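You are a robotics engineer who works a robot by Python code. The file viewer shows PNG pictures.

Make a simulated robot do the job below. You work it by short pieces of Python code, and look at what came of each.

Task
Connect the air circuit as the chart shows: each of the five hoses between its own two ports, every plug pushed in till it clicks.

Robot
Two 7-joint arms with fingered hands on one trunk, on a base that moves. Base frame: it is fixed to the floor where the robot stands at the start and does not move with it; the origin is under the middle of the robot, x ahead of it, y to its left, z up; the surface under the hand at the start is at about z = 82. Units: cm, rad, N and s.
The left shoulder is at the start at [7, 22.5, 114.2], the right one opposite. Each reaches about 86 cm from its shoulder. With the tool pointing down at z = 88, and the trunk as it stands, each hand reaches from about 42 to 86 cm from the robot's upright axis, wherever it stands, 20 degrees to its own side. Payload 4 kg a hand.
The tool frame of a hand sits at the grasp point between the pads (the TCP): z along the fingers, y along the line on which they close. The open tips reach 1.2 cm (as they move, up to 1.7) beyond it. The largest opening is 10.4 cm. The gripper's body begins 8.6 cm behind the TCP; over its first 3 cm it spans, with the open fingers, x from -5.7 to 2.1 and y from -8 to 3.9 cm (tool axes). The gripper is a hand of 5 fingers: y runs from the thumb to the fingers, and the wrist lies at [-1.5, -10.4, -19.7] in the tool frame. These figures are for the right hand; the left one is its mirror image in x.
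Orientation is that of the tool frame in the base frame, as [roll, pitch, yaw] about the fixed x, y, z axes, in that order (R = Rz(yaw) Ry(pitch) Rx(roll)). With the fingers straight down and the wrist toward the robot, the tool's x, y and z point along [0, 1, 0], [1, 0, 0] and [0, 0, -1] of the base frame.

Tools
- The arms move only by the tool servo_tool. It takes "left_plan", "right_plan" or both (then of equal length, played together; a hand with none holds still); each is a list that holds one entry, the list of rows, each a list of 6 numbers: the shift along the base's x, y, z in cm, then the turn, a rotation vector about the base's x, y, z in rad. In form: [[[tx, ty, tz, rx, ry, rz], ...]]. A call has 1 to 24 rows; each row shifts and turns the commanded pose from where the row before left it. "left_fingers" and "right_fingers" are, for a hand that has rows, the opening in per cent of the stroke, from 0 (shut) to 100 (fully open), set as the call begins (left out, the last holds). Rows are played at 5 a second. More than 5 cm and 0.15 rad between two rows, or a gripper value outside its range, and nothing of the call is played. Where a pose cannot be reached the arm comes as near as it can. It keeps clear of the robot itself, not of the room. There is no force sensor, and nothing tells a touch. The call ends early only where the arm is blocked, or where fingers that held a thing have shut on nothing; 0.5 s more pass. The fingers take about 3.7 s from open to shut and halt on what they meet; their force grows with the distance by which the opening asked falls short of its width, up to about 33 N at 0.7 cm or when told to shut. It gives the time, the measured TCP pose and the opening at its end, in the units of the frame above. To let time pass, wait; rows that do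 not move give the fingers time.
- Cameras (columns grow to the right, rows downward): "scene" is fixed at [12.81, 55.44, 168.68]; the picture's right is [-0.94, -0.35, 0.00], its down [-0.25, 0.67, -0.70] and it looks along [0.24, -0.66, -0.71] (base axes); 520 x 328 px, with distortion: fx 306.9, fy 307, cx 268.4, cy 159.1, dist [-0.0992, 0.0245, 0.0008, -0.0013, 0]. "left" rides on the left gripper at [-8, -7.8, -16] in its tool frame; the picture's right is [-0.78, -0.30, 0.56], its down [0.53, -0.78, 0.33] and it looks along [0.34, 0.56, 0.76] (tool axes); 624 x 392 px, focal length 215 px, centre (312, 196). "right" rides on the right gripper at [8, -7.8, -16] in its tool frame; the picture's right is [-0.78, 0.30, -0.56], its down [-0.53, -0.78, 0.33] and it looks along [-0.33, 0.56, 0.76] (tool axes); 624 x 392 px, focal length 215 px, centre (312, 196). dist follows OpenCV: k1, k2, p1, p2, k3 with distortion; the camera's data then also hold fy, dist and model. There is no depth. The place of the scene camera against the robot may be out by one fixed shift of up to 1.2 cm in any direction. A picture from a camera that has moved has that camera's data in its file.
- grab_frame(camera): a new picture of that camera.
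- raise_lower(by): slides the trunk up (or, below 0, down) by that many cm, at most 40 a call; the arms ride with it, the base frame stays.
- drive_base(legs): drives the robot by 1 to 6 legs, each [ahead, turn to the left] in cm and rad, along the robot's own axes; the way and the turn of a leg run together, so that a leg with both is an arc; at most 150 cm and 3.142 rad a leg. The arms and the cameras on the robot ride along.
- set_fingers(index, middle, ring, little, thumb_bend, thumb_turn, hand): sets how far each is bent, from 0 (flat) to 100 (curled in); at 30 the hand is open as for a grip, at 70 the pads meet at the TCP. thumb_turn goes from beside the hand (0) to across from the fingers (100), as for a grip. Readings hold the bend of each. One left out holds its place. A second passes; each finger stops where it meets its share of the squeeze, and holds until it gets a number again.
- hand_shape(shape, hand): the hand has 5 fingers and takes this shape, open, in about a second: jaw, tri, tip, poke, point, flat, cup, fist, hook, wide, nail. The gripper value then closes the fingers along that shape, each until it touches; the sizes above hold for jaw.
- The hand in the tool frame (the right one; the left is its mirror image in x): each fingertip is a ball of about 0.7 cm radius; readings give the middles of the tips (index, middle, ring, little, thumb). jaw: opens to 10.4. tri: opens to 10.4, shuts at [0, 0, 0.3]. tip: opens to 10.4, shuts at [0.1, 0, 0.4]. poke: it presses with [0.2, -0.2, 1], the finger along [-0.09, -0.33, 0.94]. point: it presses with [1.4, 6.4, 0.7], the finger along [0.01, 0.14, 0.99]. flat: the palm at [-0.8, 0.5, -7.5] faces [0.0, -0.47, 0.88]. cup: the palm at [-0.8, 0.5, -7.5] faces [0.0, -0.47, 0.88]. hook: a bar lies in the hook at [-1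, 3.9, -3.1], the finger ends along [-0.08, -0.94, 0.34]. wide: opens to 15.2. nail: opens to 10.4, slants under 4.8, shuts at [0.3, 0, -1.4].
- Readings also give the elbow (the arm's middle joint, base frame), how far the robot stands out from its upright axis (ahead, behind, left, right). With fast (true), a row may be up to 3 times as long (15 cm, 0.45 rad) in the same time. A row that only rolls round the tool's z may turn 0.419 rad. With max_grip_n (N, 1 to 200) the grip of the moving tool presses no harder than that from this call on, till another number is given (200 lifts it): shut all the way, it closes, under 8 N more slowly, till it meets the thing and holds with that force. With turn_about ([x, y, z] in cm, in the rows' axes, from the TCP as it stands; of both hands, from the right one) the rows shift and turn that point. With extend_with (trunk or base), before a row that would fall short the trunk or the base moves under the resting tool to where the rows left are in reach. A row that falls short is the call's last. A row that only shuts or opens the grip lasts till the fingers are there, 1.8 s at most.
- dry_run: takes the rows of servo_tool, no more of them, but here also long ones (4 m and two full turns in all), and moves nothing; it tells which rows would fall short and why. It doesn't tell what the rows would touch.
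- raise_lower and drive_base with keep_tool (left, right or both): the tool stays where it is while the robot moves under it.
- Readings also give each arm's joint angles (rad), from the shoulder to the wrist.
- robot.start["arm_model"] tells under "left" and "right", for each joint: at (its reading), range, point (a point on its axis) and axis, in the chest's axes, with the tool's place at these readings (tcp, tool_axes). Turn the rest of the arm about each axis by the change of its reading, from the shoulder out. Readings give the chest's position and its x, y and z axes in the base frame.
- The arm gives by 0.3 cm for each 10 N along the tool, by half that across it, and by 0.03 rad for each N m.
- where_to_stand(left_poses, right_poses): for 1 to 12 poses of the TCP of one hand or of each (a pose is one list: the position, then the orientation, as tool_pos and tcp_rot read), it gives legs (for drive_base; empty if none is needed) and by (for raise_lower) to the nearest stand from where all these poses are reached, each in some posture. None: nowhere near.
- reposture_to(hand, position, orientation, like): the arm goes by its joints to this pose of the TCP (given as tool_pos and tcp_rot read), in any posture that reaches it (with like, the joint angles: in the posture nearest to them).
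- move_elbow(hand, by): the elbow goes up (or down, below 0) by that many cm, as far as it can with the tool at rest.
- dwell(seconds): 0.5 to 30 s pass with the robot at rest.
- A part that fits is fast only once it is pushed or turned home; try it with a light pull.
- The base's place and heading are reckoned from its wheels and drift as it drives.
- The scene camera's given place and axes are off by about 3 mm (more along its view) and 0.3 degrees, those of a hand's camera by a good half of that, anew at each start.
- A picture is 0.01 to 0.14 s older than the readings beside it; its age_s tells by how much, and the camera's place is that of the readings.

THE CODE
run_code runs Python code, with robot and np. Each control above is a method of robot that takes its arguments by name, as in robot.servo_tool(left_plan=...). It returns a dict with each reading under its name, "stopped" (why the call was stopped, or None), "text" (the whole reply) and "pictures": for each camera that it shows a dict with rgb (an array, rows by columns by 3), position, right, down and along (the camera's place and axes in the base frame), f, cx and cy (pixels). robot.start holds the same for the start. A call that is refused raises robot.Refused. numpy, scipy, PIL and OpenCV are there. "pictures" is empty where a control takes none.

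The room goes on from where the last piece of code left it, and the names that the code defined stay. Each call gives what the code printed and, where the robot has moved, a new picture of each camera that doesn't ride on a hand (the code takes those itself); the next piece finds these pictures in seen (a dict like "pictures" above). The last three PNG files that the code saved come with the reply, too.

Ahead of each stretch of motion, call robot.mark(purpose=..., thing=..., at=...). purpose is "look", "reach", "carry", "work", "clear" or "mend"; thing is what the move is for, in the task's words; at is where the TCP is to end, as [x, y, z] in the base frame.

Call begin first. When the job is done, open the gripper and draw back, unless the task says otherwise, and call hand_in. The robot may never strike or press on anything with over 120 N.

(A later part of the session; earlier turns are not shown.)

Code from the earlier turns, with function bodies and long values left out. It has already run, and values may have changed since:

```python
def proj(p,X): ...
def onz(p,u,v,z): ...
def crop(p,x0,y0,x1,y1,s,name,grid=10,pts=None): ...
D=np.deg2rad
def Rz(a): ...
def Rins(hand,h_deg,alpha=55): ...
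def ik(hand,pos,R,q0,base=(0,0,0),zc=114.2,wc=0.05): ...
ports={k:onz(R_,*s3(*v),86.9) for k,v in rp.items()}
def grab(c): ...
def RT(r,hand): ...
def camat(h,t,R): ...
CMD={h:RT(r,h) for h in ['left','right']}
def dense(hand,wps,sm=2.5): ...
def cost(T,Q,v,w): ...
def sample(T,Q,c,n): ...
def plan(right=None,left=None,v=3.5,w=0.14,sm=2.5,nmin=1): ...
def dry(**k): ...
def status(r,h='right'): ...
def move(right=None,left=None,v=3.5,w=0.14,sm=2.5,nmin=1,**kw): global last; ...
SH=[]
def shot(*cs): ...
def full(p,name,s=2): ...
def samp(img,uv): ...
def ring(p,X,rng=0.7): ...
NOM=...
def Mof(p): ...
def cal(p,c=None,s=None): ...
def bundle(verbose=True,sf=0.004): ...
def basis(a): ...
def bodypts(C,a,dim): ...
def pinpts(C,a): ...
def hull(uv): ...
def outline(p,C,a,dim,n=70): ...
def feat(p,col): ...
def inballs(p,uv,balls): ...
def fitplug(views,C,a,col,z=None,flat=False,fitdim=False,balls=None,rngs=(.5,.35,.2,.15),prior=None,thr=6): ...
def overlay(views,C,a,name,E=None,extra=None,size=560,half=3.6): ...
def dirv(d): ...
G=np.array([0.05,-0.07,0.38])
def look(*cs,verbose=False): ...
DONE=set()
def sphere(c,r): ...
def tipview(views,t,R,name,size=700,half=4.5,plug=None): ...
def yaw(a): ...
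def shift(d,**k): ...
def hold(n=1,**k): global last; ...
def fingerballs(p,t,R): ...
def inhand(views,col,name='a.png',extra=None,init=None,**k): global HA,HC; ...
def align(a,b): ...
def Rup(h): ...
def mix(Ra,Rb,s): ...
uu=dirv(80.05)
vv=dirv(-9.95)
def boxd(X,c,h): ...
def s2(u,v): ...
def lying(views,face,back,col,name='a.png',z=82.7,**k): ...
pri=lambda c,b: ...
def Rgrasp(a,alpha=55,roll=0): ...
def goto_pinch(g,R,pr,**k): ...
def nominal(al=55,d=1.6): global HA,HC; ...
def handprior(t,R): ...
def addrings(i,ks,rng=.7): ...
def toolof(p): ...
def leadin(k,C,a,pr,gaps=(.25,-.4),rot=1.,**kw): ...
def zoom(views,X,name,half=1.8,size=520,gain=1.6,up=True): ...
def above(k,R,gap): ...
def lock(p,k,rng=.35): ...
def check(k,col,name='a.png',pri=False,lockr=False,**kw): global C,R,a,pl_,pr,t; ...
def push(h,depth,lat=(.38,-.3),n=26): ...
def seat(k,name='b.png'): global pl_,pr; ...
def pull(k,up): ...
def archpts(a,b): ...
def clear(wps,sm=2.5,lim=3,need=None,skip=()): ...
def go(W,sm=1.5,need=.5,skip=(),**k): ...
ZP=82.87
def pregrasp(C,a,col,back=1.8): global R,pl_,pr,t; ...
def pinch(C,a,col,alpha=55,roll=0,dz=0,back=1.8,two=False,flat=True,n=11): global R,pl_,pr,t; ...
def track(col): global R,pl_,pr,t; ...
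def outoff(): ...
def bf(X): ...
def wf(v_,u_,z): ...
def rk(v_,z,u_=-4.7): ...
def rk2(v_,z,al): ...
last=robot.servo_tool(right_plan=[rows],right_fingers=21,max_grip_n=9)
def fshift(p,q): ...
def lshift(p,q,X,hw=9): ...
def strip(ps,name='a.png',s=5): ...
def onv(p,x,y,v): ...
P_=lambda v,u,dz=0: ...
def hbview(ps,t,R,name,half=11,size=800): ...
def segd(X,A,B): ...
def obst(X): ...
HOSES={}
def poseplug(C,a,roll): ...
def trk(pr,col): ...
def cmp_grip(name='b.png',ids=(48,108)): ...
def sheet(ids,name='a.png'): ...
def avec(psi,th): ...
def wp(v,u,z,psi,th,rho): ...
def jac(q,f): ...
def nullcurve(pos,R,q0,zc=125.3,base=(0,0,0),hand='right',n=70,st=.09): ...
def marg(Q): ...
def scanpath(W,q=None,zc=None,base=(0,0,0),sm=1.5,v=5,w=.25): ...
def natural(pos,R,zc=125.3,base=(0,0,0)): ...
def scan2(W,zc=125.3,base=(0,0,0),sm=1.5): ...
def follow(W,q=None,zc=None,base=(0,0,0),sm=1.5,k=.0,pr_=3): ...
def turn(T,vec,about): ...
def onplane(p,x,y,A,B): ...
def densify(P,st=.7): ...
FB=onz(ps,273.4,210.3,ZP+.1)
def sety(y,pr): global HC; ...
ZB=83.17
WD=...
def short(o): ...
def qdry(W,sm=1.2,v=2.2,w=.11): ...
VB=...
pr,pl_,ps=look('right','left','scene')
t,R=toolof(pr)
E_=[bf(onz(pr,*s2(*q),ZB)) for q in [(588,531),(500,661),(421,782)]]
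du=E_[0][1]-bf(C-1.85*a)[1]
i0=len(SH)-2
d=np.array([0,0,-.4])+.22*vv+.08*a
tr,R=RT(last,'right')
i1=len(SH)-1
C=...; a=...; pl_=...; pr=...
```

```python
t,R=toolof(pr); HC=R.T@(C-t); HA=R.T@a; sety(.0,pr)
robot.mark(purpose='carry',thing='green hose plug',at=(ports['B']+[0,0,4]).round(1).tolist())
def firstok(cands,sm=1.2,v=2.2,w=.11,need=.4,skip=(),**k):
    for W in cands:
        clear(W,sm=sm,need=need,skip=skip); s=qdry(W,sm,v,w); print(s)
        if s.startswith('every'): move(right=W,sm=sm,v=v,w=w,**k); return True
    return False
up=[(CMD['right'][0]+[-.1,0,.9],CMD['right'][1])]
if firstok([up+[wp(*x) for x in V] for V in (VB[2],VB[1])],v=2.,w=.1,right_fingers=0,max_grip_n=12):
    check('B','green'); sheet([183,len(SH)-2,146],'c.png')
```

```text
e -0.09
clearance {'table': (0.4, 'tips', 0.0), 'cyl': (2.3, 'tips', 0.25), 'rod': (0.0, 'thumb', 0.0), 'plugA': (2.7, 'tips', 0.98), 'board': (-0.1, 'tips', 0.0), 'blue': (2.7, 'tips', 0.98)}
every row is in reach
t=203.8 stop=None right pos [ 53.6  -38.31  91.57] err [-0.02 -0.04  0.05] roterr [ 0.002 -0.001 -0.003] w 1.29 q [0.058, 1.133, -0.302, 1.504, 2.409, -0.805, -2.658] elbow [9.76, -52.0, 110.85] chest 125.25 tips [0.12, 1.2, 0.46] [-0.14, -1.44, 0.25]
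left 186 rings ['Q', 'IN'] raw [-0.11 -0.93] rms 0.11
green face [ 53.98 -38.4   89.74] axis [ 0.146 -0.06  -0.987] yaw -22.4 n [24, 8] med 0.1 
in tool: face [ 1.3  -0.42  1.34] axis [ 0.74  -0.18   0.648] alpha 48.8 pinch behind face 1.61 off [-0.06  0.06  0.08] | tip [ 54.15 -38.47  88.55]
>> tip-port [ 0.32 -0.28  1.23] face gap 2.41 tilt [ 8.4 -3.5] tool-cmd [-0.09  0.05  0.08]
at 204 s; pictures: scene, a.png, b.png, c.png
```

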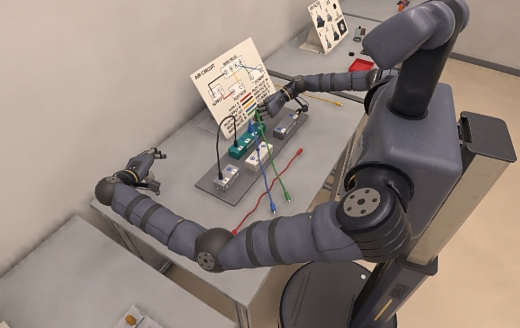

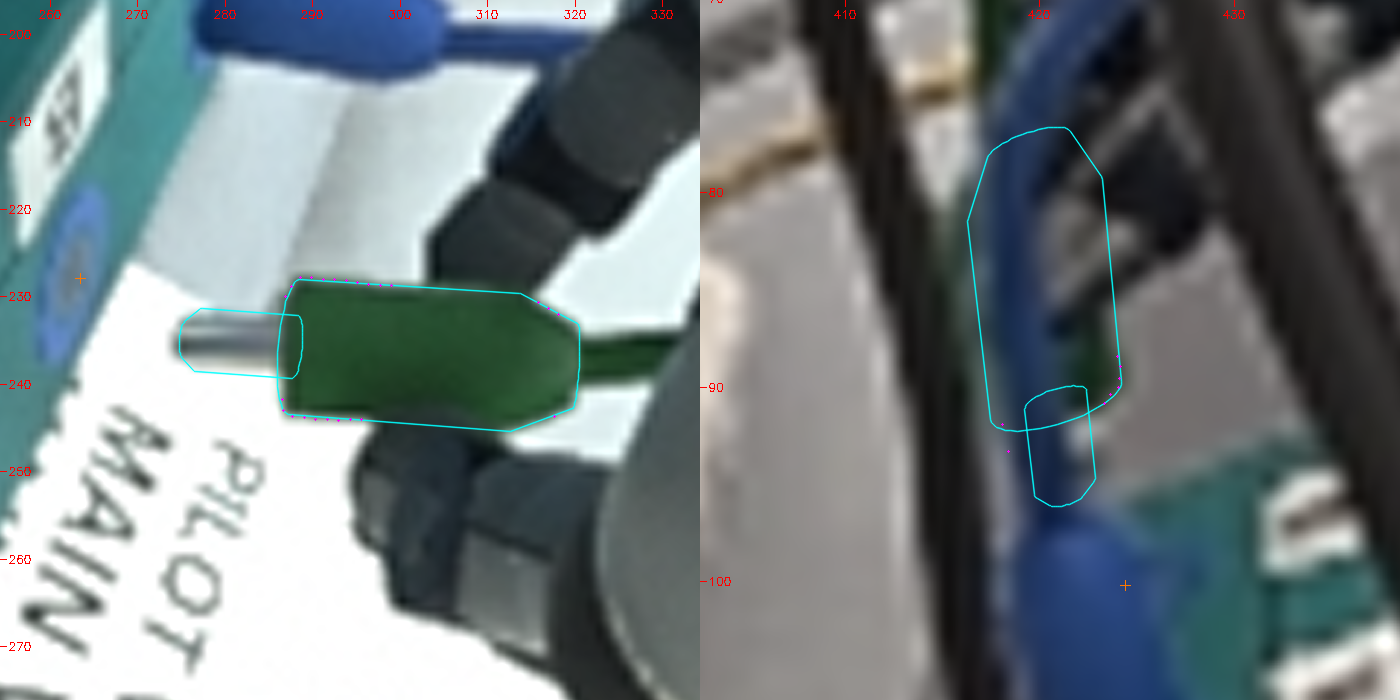

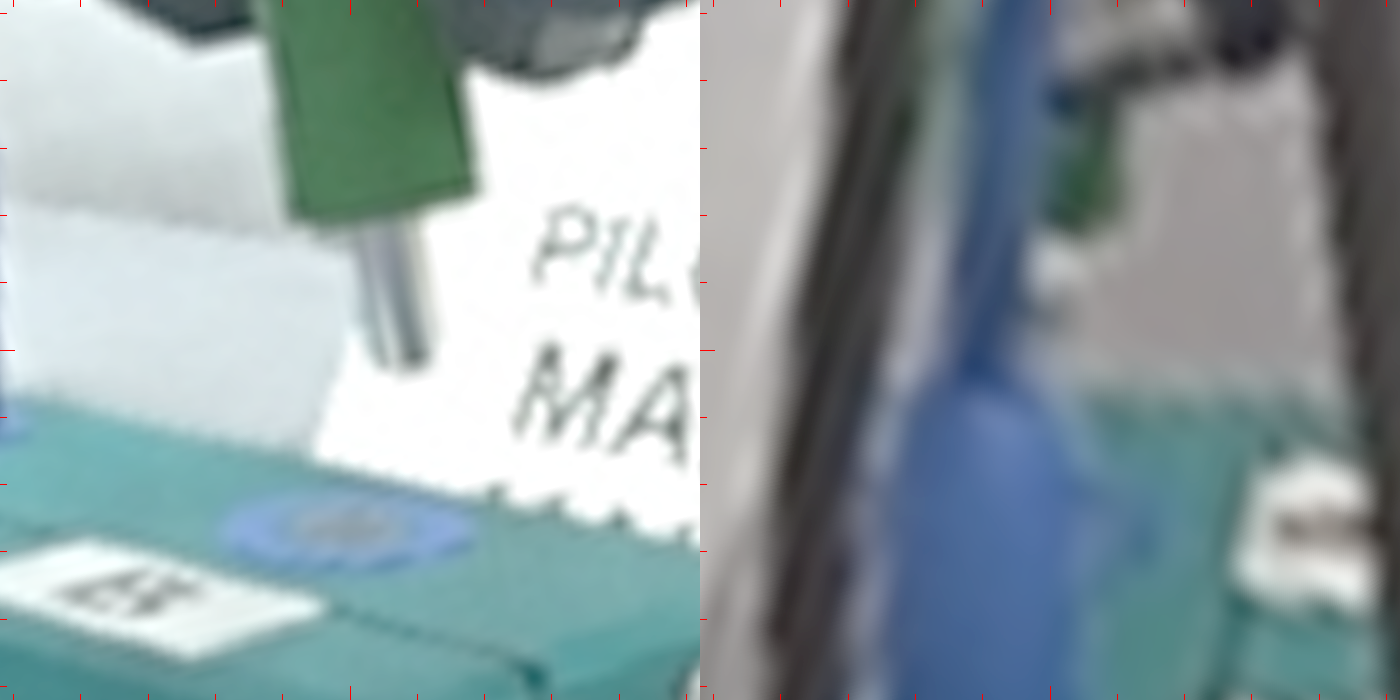

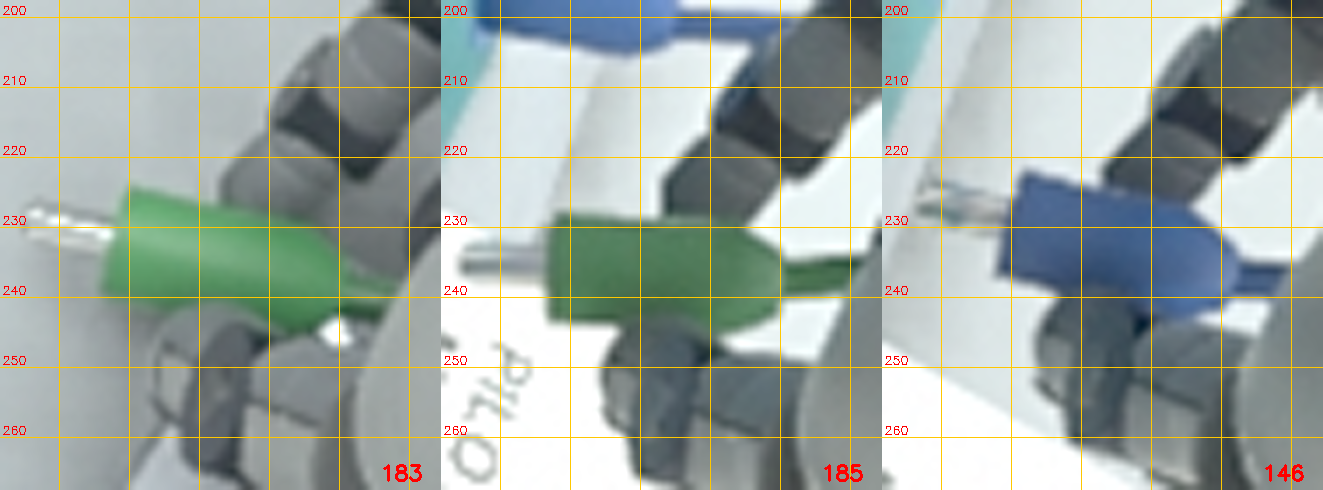

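```python
robot.mark(purpose='work',thing='green hose plug into main valve B',at=(ports['B']+[0,0,1.7]).round(1).tolist())
leadin('B',C+[-.03,-.04,0],a,pr,gaps=(.15,),rot=.85,right_fingers=0,max_grip_n=15)
check('B','green'); sheet([185,len(SH)-2],'c.png')
```

```text
t=205.3 stop=None right pos [ 53.71 -38.05  90.69] err [-0.01  0.06  0.19] roterr [ 0.005  0.002 -0.003] w 1.12 q [0.161, 1.122, -0.384, 1.442, 2.375, -0.876, -2.515] elbow [11.13, -52.04, 110.91] chest 125.25 tips [0.12, 1.2, 0.46] [-0.14, -1.38, 0.32]
right 187 rings ['OUT', 'L'] raw [0.78 0.54] rms 0.34
left 188 rings ['Q', 'IN'] raw [-0.16 -0.82] rms 0.08
green face [ 53.87 -38.25  88.83] axis [-0.039 -0.082 -0.996] yaw -115.6 n [25, 15] med 0.1 
in tool: face [ 1.38 -0.6   1.21] axis [ 0.772 -0.247  0.586] alpha 52.8 pinch behind face 1.64 off [-0.06  0.13  0.13] | tip [ 53.82 -38.35  87.63]
>> tip-port [-0.01 -0.16  0.3 ] face gap 1.5 tilt [-2.3 -4.7] tool-cmd [0.08 0.13 0.24]
at 206 s; pictures: scene, a.png, b.png, c.png
```

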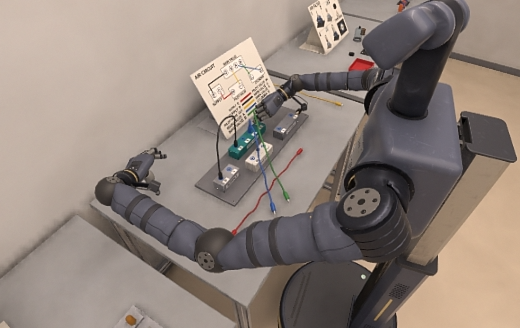

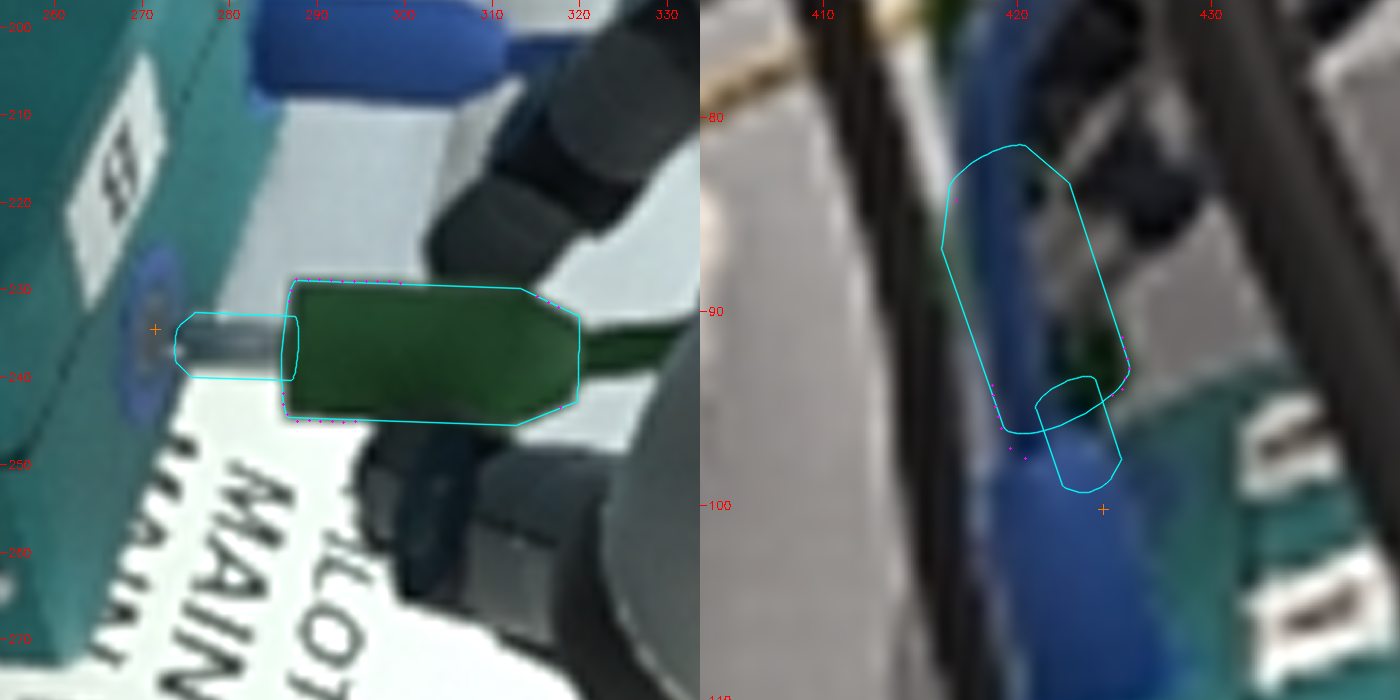

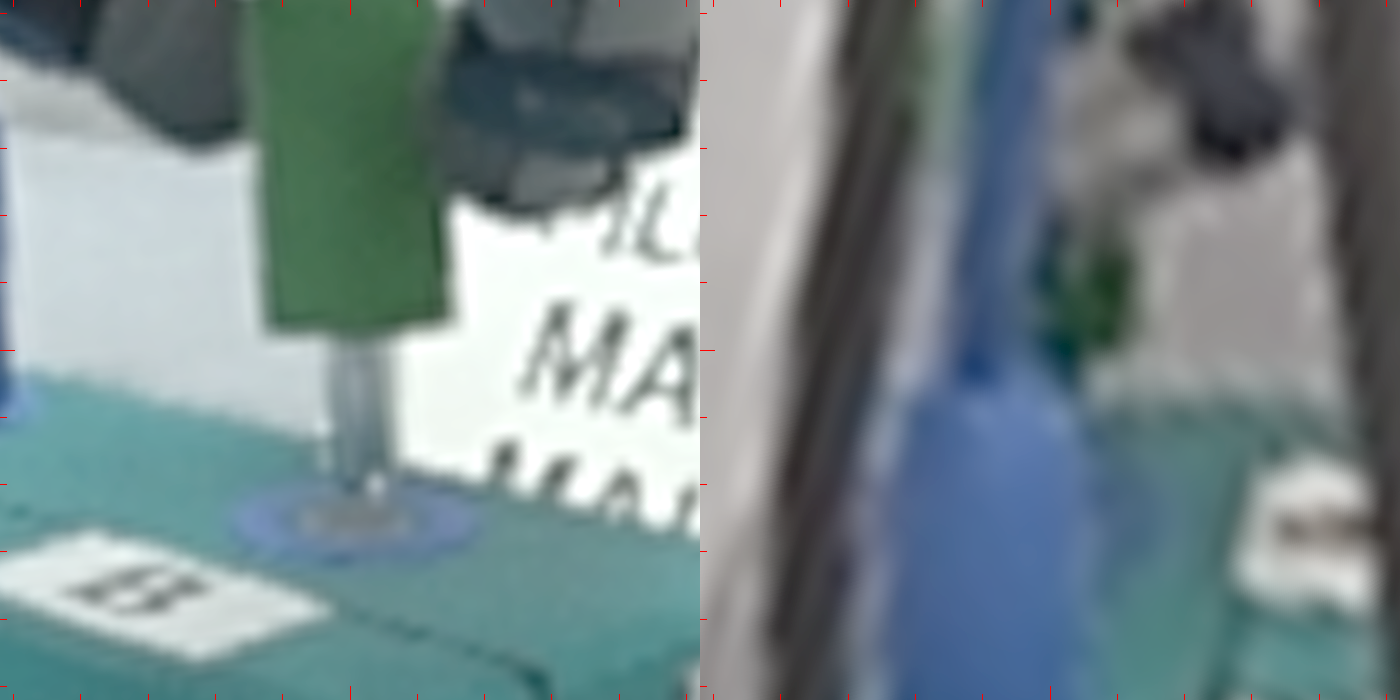

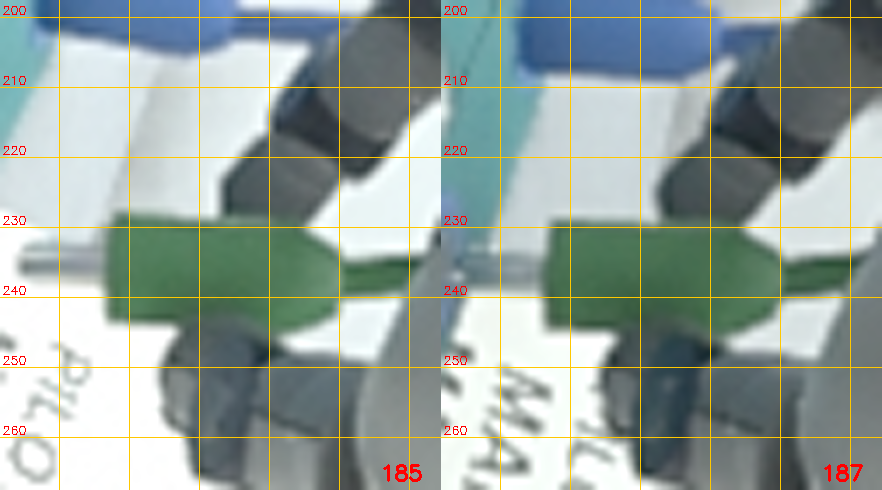

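```python
shift([0,.03,-1.05],v=.35); T_IN=CMD['right']; h=yaw(T_IN[1][:,2])
pr=look('right'); i0=len(SH)-1; C,a=trk(pr,'green'); print('gap',(C-ports['B']).round(2)); zoom([pr],ports['B']+[0,0,1.3],'c.png',2.6,500)
if (C-ports['B'])[2]<.8:
    push(h,1.35,lat=(.12,-.45),n=28); seat('B'); sheet([i0,len(SH)-2],'a.png')
```

```text
t=209.5 stop=None right pos [ 53.75 -38.01  89.86] err [0.03 0.07 0.41] roterr [ 0.006 -0.002 -0.002] w 1.02 q [0.159, 1.1, -0.384, 1.419, 2.368, -0.885, -2.534] elbow [11.23, -51.69, 110.15] chest 125.25 tips [0.16, 1.13, 0.38] [-0.2, -1.33, 0.21]
green face [ 53.79 -38.17  88.22] axis [-0.036 -0.077 -0.996] yaw -114.9 n [22] med 0.02 
image: face [289.84 236.33] was [287.24 236.72] mid [306.23 237.  ] was [303.64 237.3 ]
gap [-0.04  0.02  0.89]
at 210 s; pictures: scene, c.png
```

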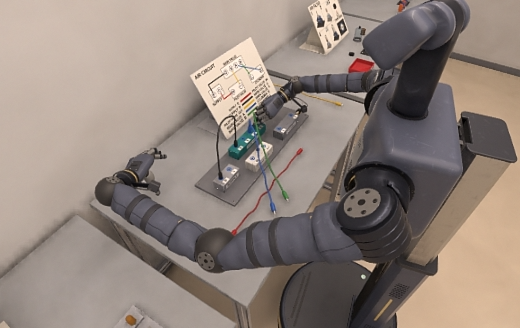

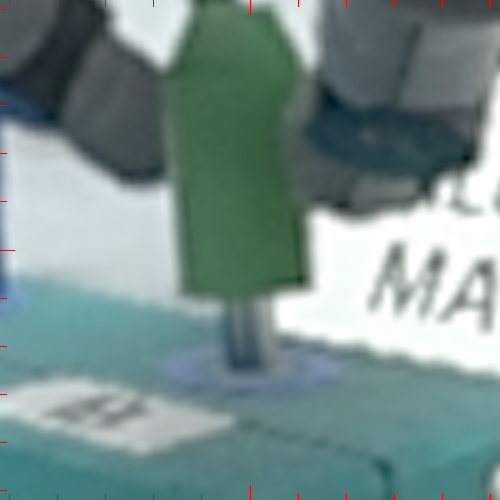

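```python
check('B','green',init=(C,a))
```

```text
left 191 rings ['Q', 'IN', 'OUT'] raw [-0.18 -0.84] rms 0.11
green face [ 53.88 -37.97  87.92] axis [-0.053 -0.102 -0.993] yaw -117.6 n [22, 13] med 0.08 
in tool: face [ 1.14 -0.4   1.33] axis [ 0.78  -0.263  0.568] alpha 53.9 pinch behind face 1.48 off [ 0.06 -0.05 -0.11] | tip [ 53.81 -38.09  86.73]
>> tip-port [-0.02  0.1  -0.59] face gap 0.6 tilt [-3.  -5.8] tool-cmd [-0.13  0.18  0.25]
at 210 s; pictures: a.png, b.png
```

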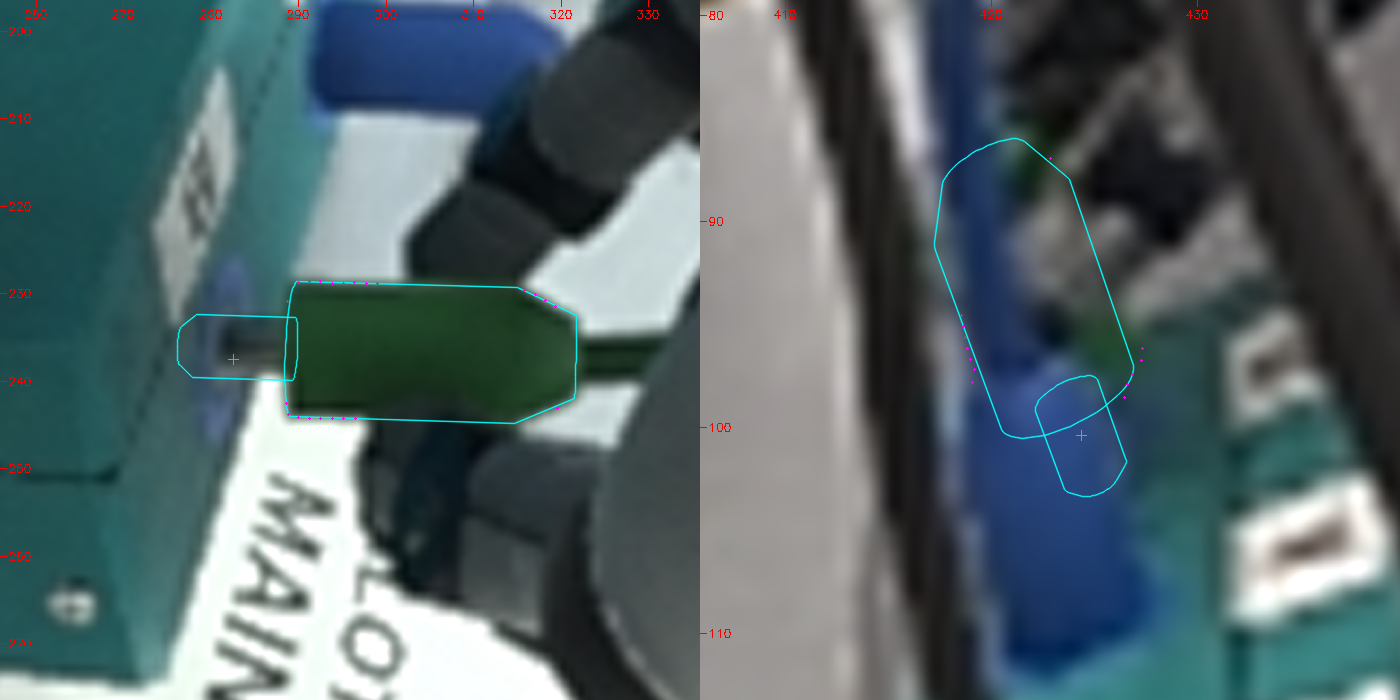

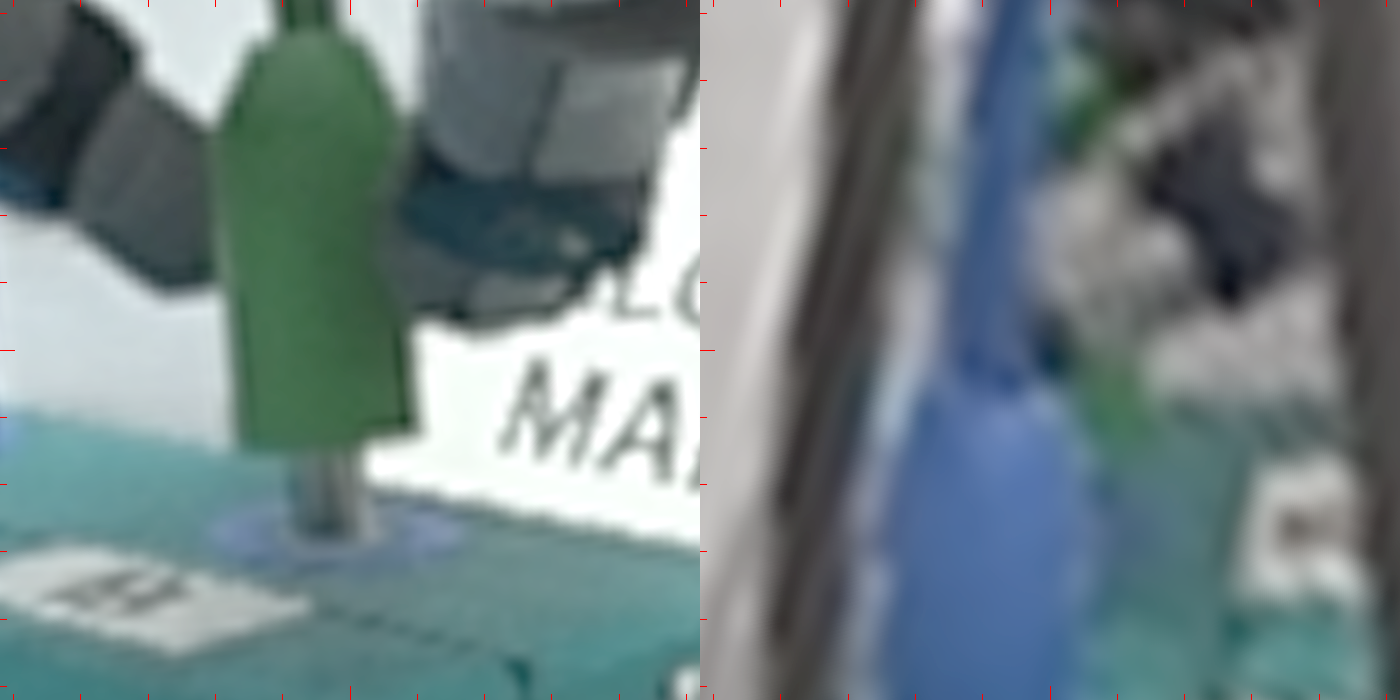

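```python
def push2(h,pts,n=33):
    t0,Rc=CMD['right']
    move(right=[(t0+Rz(D(h))@np.array(d,float),Rc) for d in pts],v=.36,sm=0,right_fingers=0,max_grip_n=n)
push2(h,[(0,-.4,-.3),(.12,-.9,-1.55)]); seat('B')
```

```text
t=212.0 stop=None right pos [ 54.08 -38.77  88.98] err [0.01 0.15 1.08] roterr [ 0.011 -0.005 -0.001] w 0.99 q [0.182, 1.063, -0.382, 1.349, 2.361, -0.929, -2.567] elbow [11.71, -51.21, 109.25] chest 125.3 tips [0.07, 1.58, 0.46] [-0.5, -0.53, -0.12]
left 193 rings ['Q', 'IN', 'OUT'] raw [-0.55 -0.42] rms 0.09
tool-cmd [-0.03  0.34  1.17] pinch-port [ 0.46 -0.37  1.46]
at 212 s; pictures: scene, b.png
```

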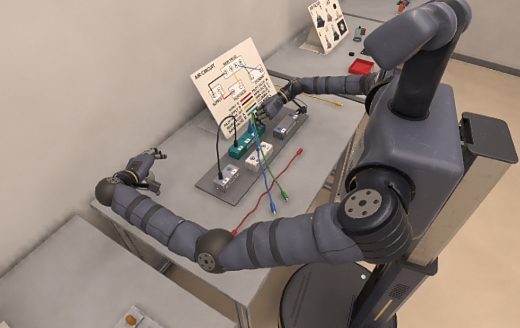

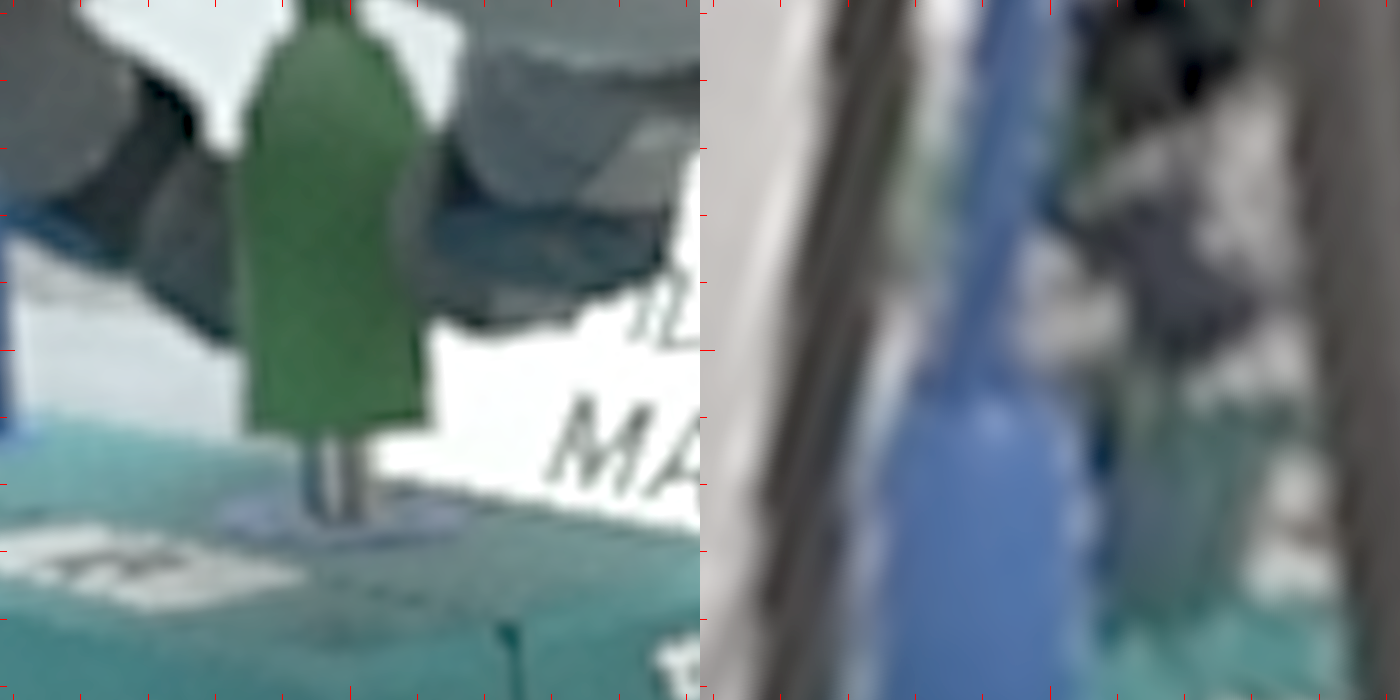

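```python
shift([-.55,-.3,.1],v=.22); seat('B')
```

```text
t=213.2 stop=None right pos [ 53.91 -38.8   88.88] err [0.39 0.42 0.88] roterr [ 0.011 -0.005 -0.001] w 0.94 q [0.161, 1.07, -0.37, 1.358, 2.37, -0.927, -2.576] elbow [11.81, -51.02, 109.41] chest 125.17 tips [-0.01, 1.73, 0.5] [-0.51, -0.33, -0.05]
left 195 rings ['Q', 'IN'] raw [ 0.61 -0.01] rms 0.05
tool-cmd [0.23 0.56 0.8 ] pinch-port [ 0.18 -0.45  1.18]
at 213 s; pictures: scene, b.png
```

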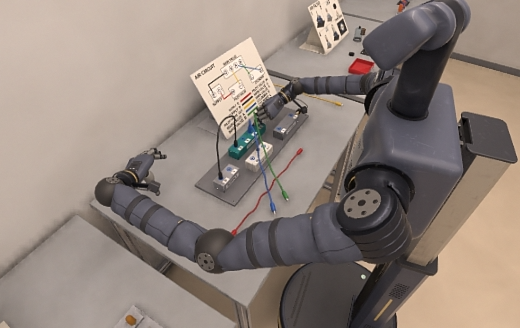

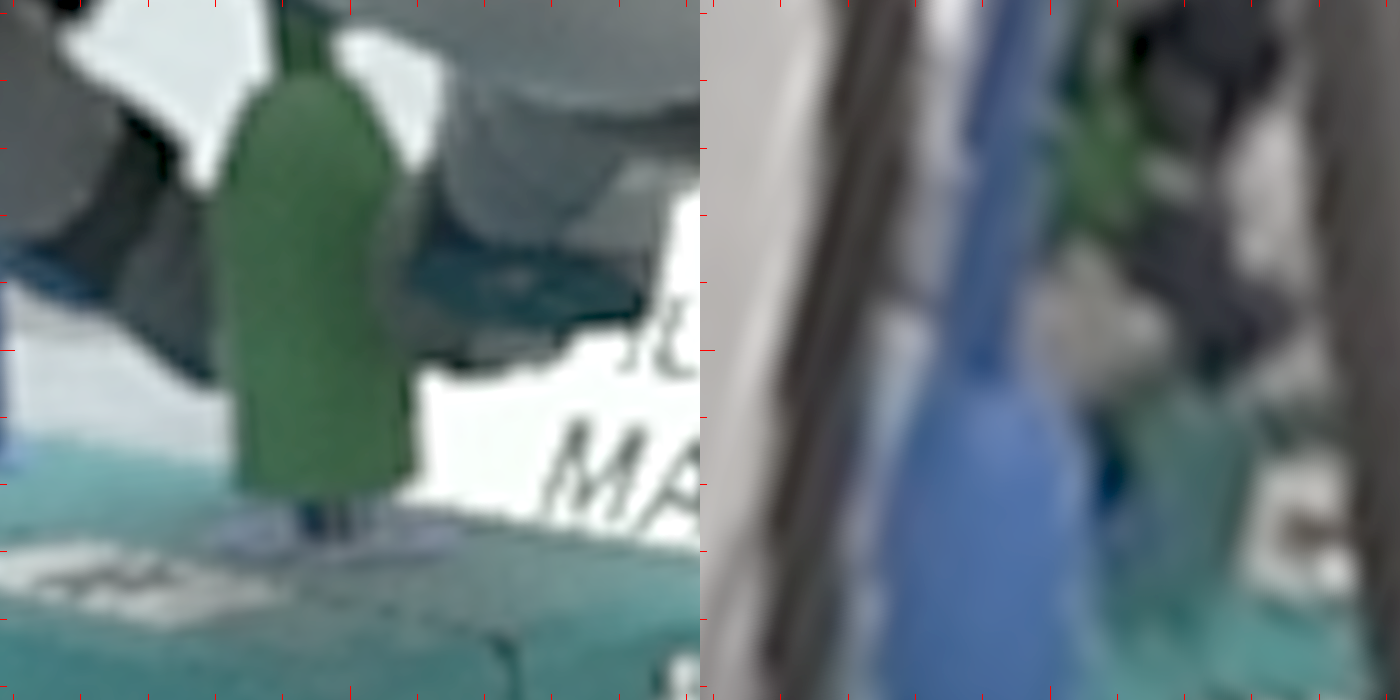

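```python
shift([.14,-.4,-.6],v=.22); seat('B')
```

```text
t=214.3 stop=None right pos [ 53.74 -39.15  88.18] err [0.08 0.47 0.78] roterr [ 0.014 -0.009 -0.001] w 0.9 q [0.169, 1.052, -0.37, 1.326, 2.368, -0.948, -2.592] elbow [11.7, -50.81, 108.92] chest 125.22 tips [-0.01, 1.95, 0.52] [-0.54, -0.2, -0.11]
left 197 rings ['Q', 'IN'] raw [ 0.65 -0.09] rms 0.06
tool-cmd [0.28 0.67 0.93] pinch-port [ 0.37 -0.74  0.71]
at 214 s; pictures: scene, b.png
```

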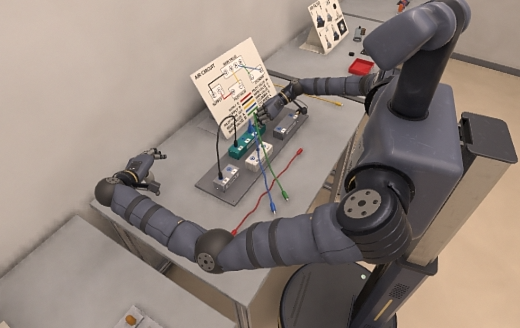

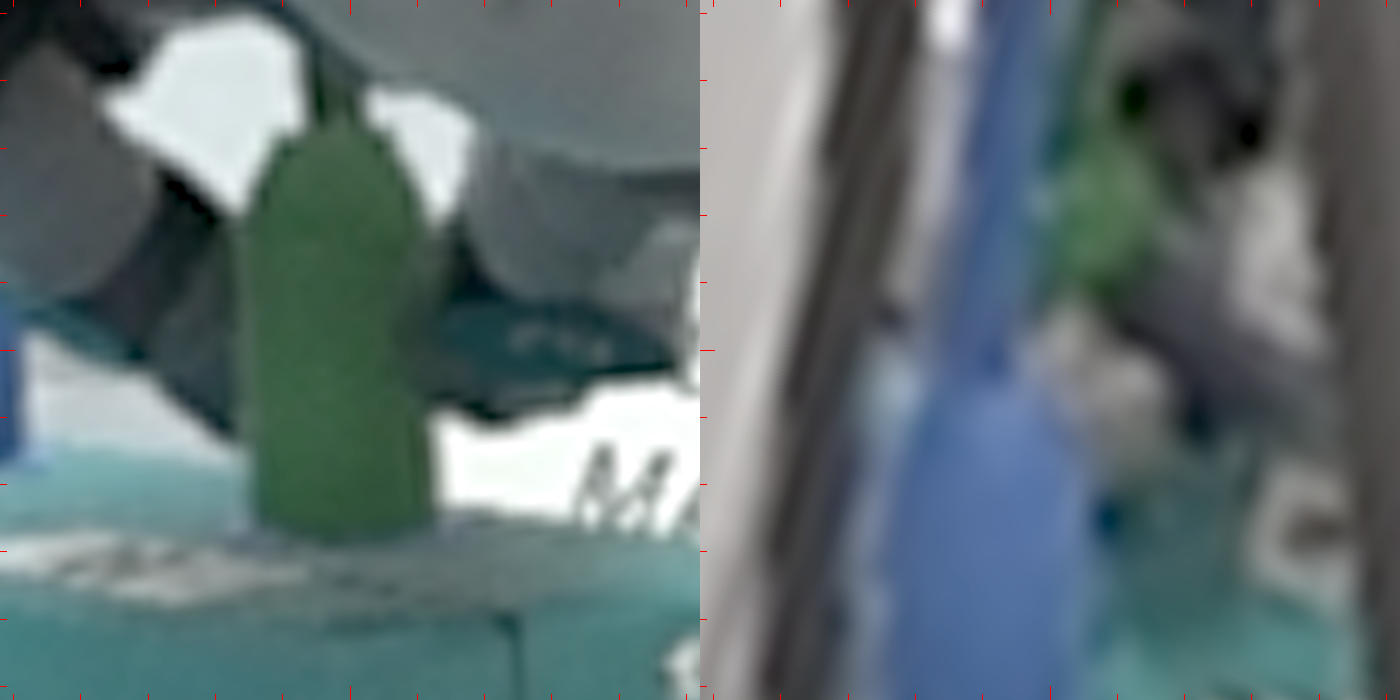

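```python
def pull2(k):
    t0,Rc=CMD['right']; tr=RT(last,'right')[0]; hv=dirv(yaw(Rc[:,2])); lf=np.cross([0,0,1.],hv)
    p1=tr+.25*lf+[0,0,.05]
    move(right=[(p1,Rc),(p1+.1*lf+[0,0,.65],Rc)],v=.5,sm=0,right_fingers=0,max_grip_n=5); seat(k)
pull2('B')
ps=look('scene'); crop(ps,215,95,345,225,7,'s.png'); full(pl_,'l.png')
```

```text
t=216.0 stop=None right pos [ 53.64 -38.62  88.82] err [-0.01  0.19 -0.06] roterr [ 0.003  0.006 -0.002] w 0.36 q [0.157, 1.075, -0.368, 1.381, 2.351, -0.915, -2.548] elbow [11.2, -51.12, 109.61] chest 125.19 tips [-0.07, 1.47, 0.69] [-0.19, -0.98, 0.29]
left 199 rings ['Q', 'IN', 'OUT'] raw [0.58 0.03] rms 0.16
tool-cmd [0.   0.25 0.06] pinch-port [ 0.08 -0.36  1.32]
at 216 s; pictures: scene, b.png, s.png, l.png
```

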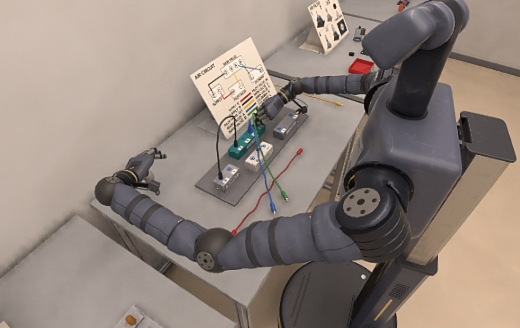

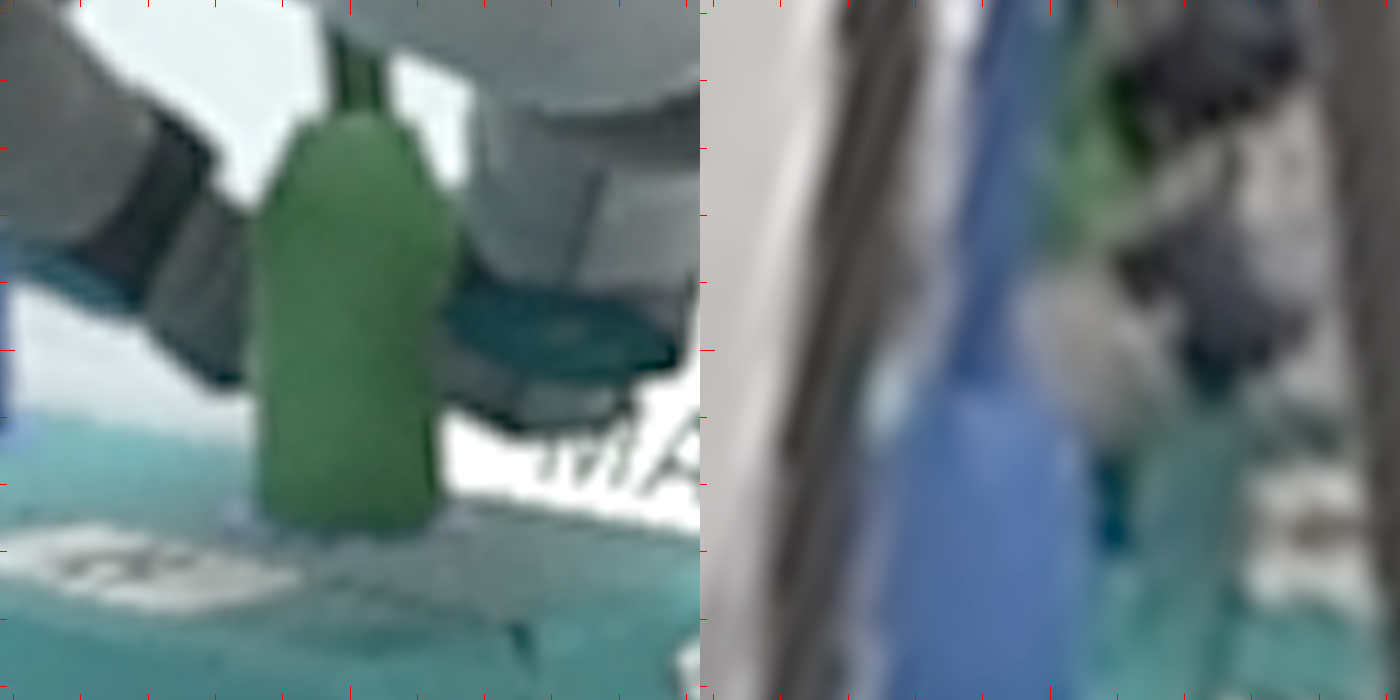

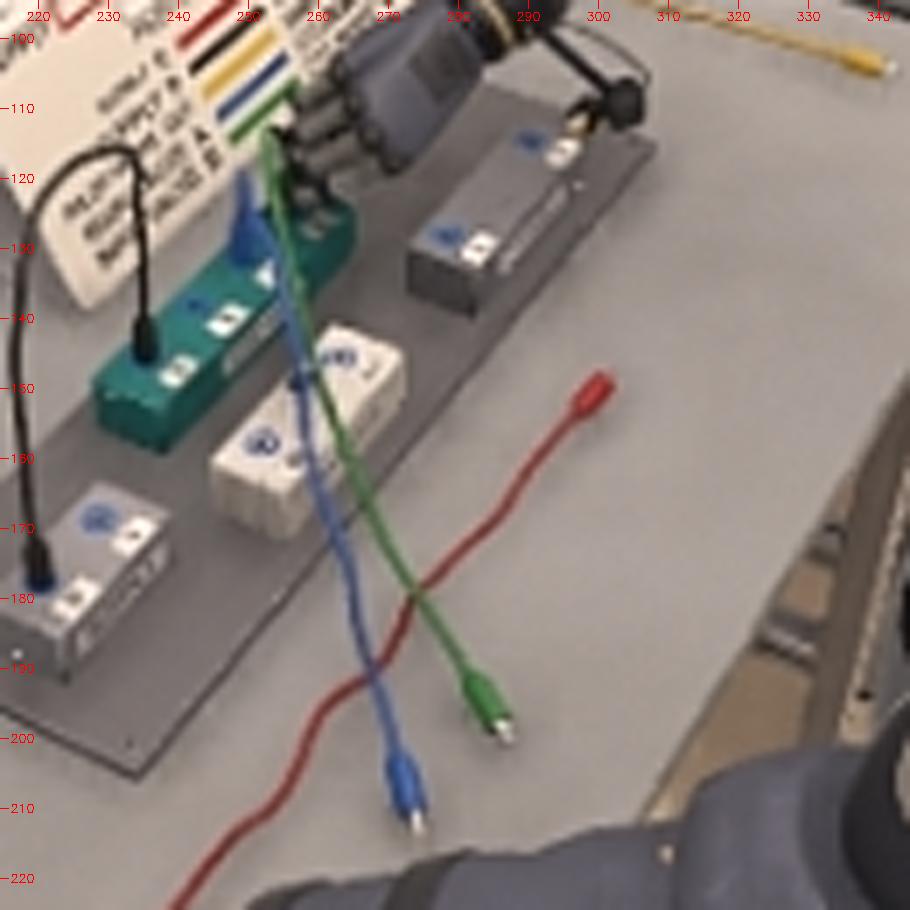

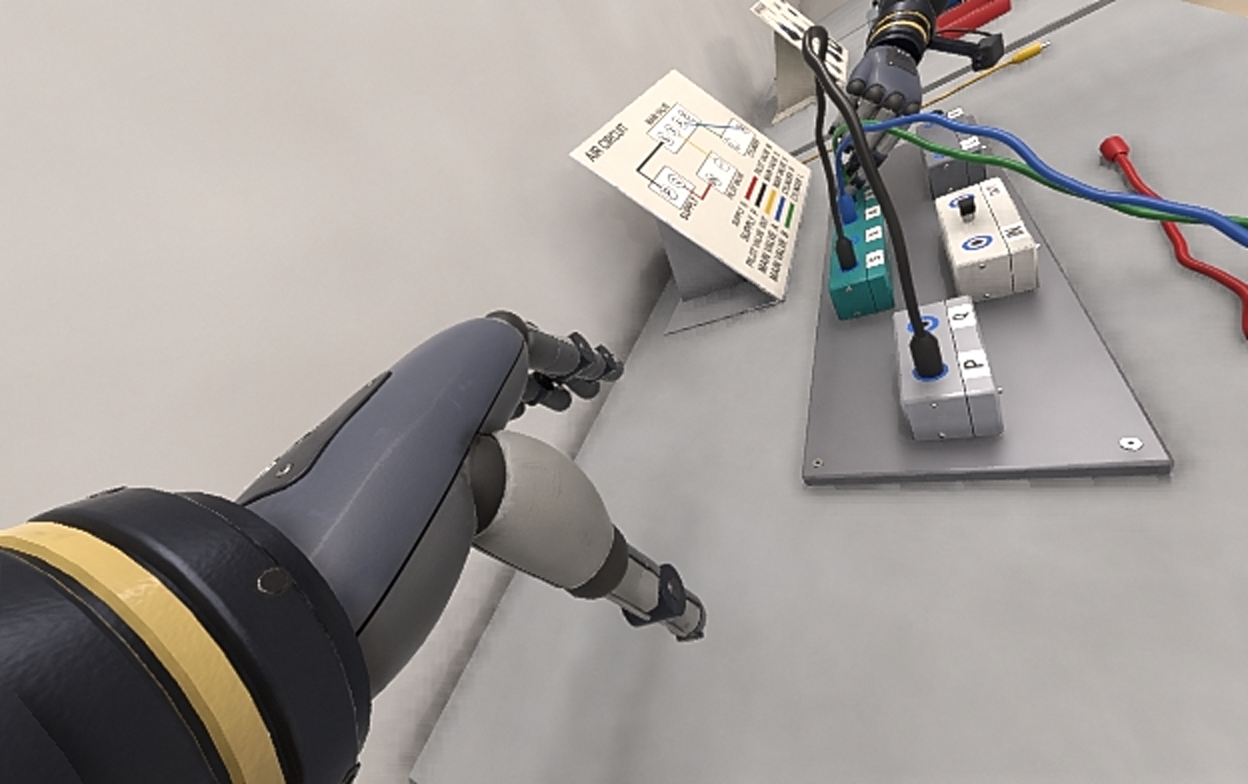

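```python
DONE.add('B')
FG=onz(ps,285.5,197,ZP+.05); print('green far',FG.round(1))
Pg=[ports['B'],ports['B']+[0,0,3]]+[onplane(pl_,*s2(*q),ports['B'],FG) for q in [(838,130),(890,133),(950,153),(1020,168),(1100,198),(1170,220),(1245,222)]]+[FG]
print(np.round(Pg,1)); HOSES['green']=densify(Pg)
a=avec(124,18); C=FB.copy(); Rp=Rgrasp(a,54,0); g=C-1.65*a
t0,Rc=CMD['right']; hv=dirv(h)
W=[(t0-2*hv+[0,0,1.2],Rc),(t0-9*hv+[0,-.5,4.5],mix(Rc,Rp,.12)),(np.array([33,-30,96.]),mix(Rc,Rp,.45)),(np.array([32,-12,94.]),mix(Rc,Rp,.7)),(g+[0,-.5,5]-Rp@G,Rp),(g+[0,0,1.6]-Rp@G,Rp)]
clear(W,sm=1.5); print(qdry(W,1.5,3.5,.14))
def camat(T):
    q=dict(pr); M=T[1]@NOM['right']['M']; q['position']=T[0]+T[1]@NOM['right']['pos']; q['right'],q['down'],q['along']=M.T; return q
for T in W:
    q=camat(T); d=C-q['position']; print(proj(q,C).round(0),proj(q,FG).round(0),np.linalg.norm(d).round(0),np.degrees(np.arcsin(-d[2]/np.linalg.norm(d))).round(0),round(yaw(d)))
```

```text
green far [30.  -8.8 82.9]
[[ 53.8 -38.2  87.3]
 [ 53.8 -38.2  90.3]
 [ 53.1 -37.3  95.5]
 [ 49.5 -32.8  94. ]
 [ 46.2 -28.8  91.3]
 [ 42.9 -24.8  89.2]
 [ 39.8 -21.   86.3]
 [ 37.5 -18.1  84.4]
 [ 35.5 -15.6  84.2]
 [ 30.   -8.8  82.9]]
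clearance {'table': (2.1, 'tips', 0.98), 'main': (0.5, 'tips', 0.0), 'plugB': (-0.6, 'tips', 0.0), 'plugA': (2.8, 'tips', 0.0), 'blue': (1.8, 'tips', 0.98), 'green': (-0.6, 'curl', 0.0)}
right hand would fall short: row 12, 13, 14 (row 12: joint 4 at its end (1 is at the shoulder); short by 2.0 cm and 0.035 rad; another posture of the 
[289. -60.] [274. -93.] 49.0 12.0 94
[252. -14.] [233. -25.] 51.0 17.0 86
[220.  94.] [205. 116.] 43.0 33.0 66
[235. 194.] [231. 245.] 31.0 54.0 45
[276. 243.] [296. 311.] 25.0 71.0 30
[284. 237.] [308. 315.] 22.0 69.0 27
at 216 s; pictures: scene
```

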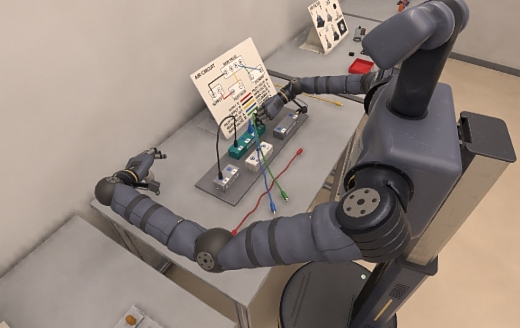

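```python
W=[(t0-2*hv+[0,0,1.2],Rc),(t0-9*hv+[0,-.5,4.],mix(Rc,Rp,.12)),(np.array([36,-31,92.5]),mix(Rc,Rp,.42)),(np.array([35,-15,90.5]),mix(Rc,Rp,.62)),(g+[0,-.5,4.5]-Rp@G,Rp),(g+[0,0,1.8]-Rp@G,Rp)]
s=qdry(W,1.5,3.5,.14); print(s); assert s.startswith('every')
hold(1,right_fingers=26,max_grip_n=8)
robot.mark(purpose='reach',thing='blue hose second plug',at=(g-Rp@G).round(1).tolist())
go(W[:4],sm=1.5,need=.5,right_fingers=23)
pr,pl_=look('right','left'); pA=pr; full(pr,'r.png')
```

```text
every row is in reach
t=217.6 stop=None right pos [ 53.66 -38.88  89.12] err [ 0.01 -0.07  0.24] roterr [ 0.005  0.002 -0.001] w 2.85 q [0.155, 1.079, -0.365, 1.382, 2.354, -0.916, -2.55] elbow [11.49, -51.27, 109.46] chest 125.3 tips [-0.01, 2.13, 0.34] [0.0, -2.21, 0.36]
clearance {'main': (0.5, 'tips', 0.0), 'plugB': (-0.6, 'tips', 0.0), 'plugA': (2.8, 'tips', 0.0), 'green': (-0.6, 'curl', 0.0)}
rows 13 every row is in reach
right fingertips at the last pose, as now bent (base frame): [[36.2, -13.2, 90.7], [34.5, -16.4, 95.2], [35.5, -17.6, 95.9], [36.3, -18.5, 96.9], [33.9, -16.7, 89.9]]
t=221.0 stop=None right pos [ 34.94 -15.07  90.42] err [-0.06 -0.07 -0.08] roterr [-0.003  0.004 -0.   ] w 2.07 q [-0.237, 0.899, -0.302, 2.414, 0.799, -0.857, -0.223] elbow [3.72, -47.66, 104.56] chest 125.27 tips [0.15, 1.87, 0.58] [0.03, -2.01, 0.34]
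left 202 rings ['Q', 'IN', 'OUT'] raw [0.08 0.83] rms 0.14
at 221 s; pictures: scene, r.png
```

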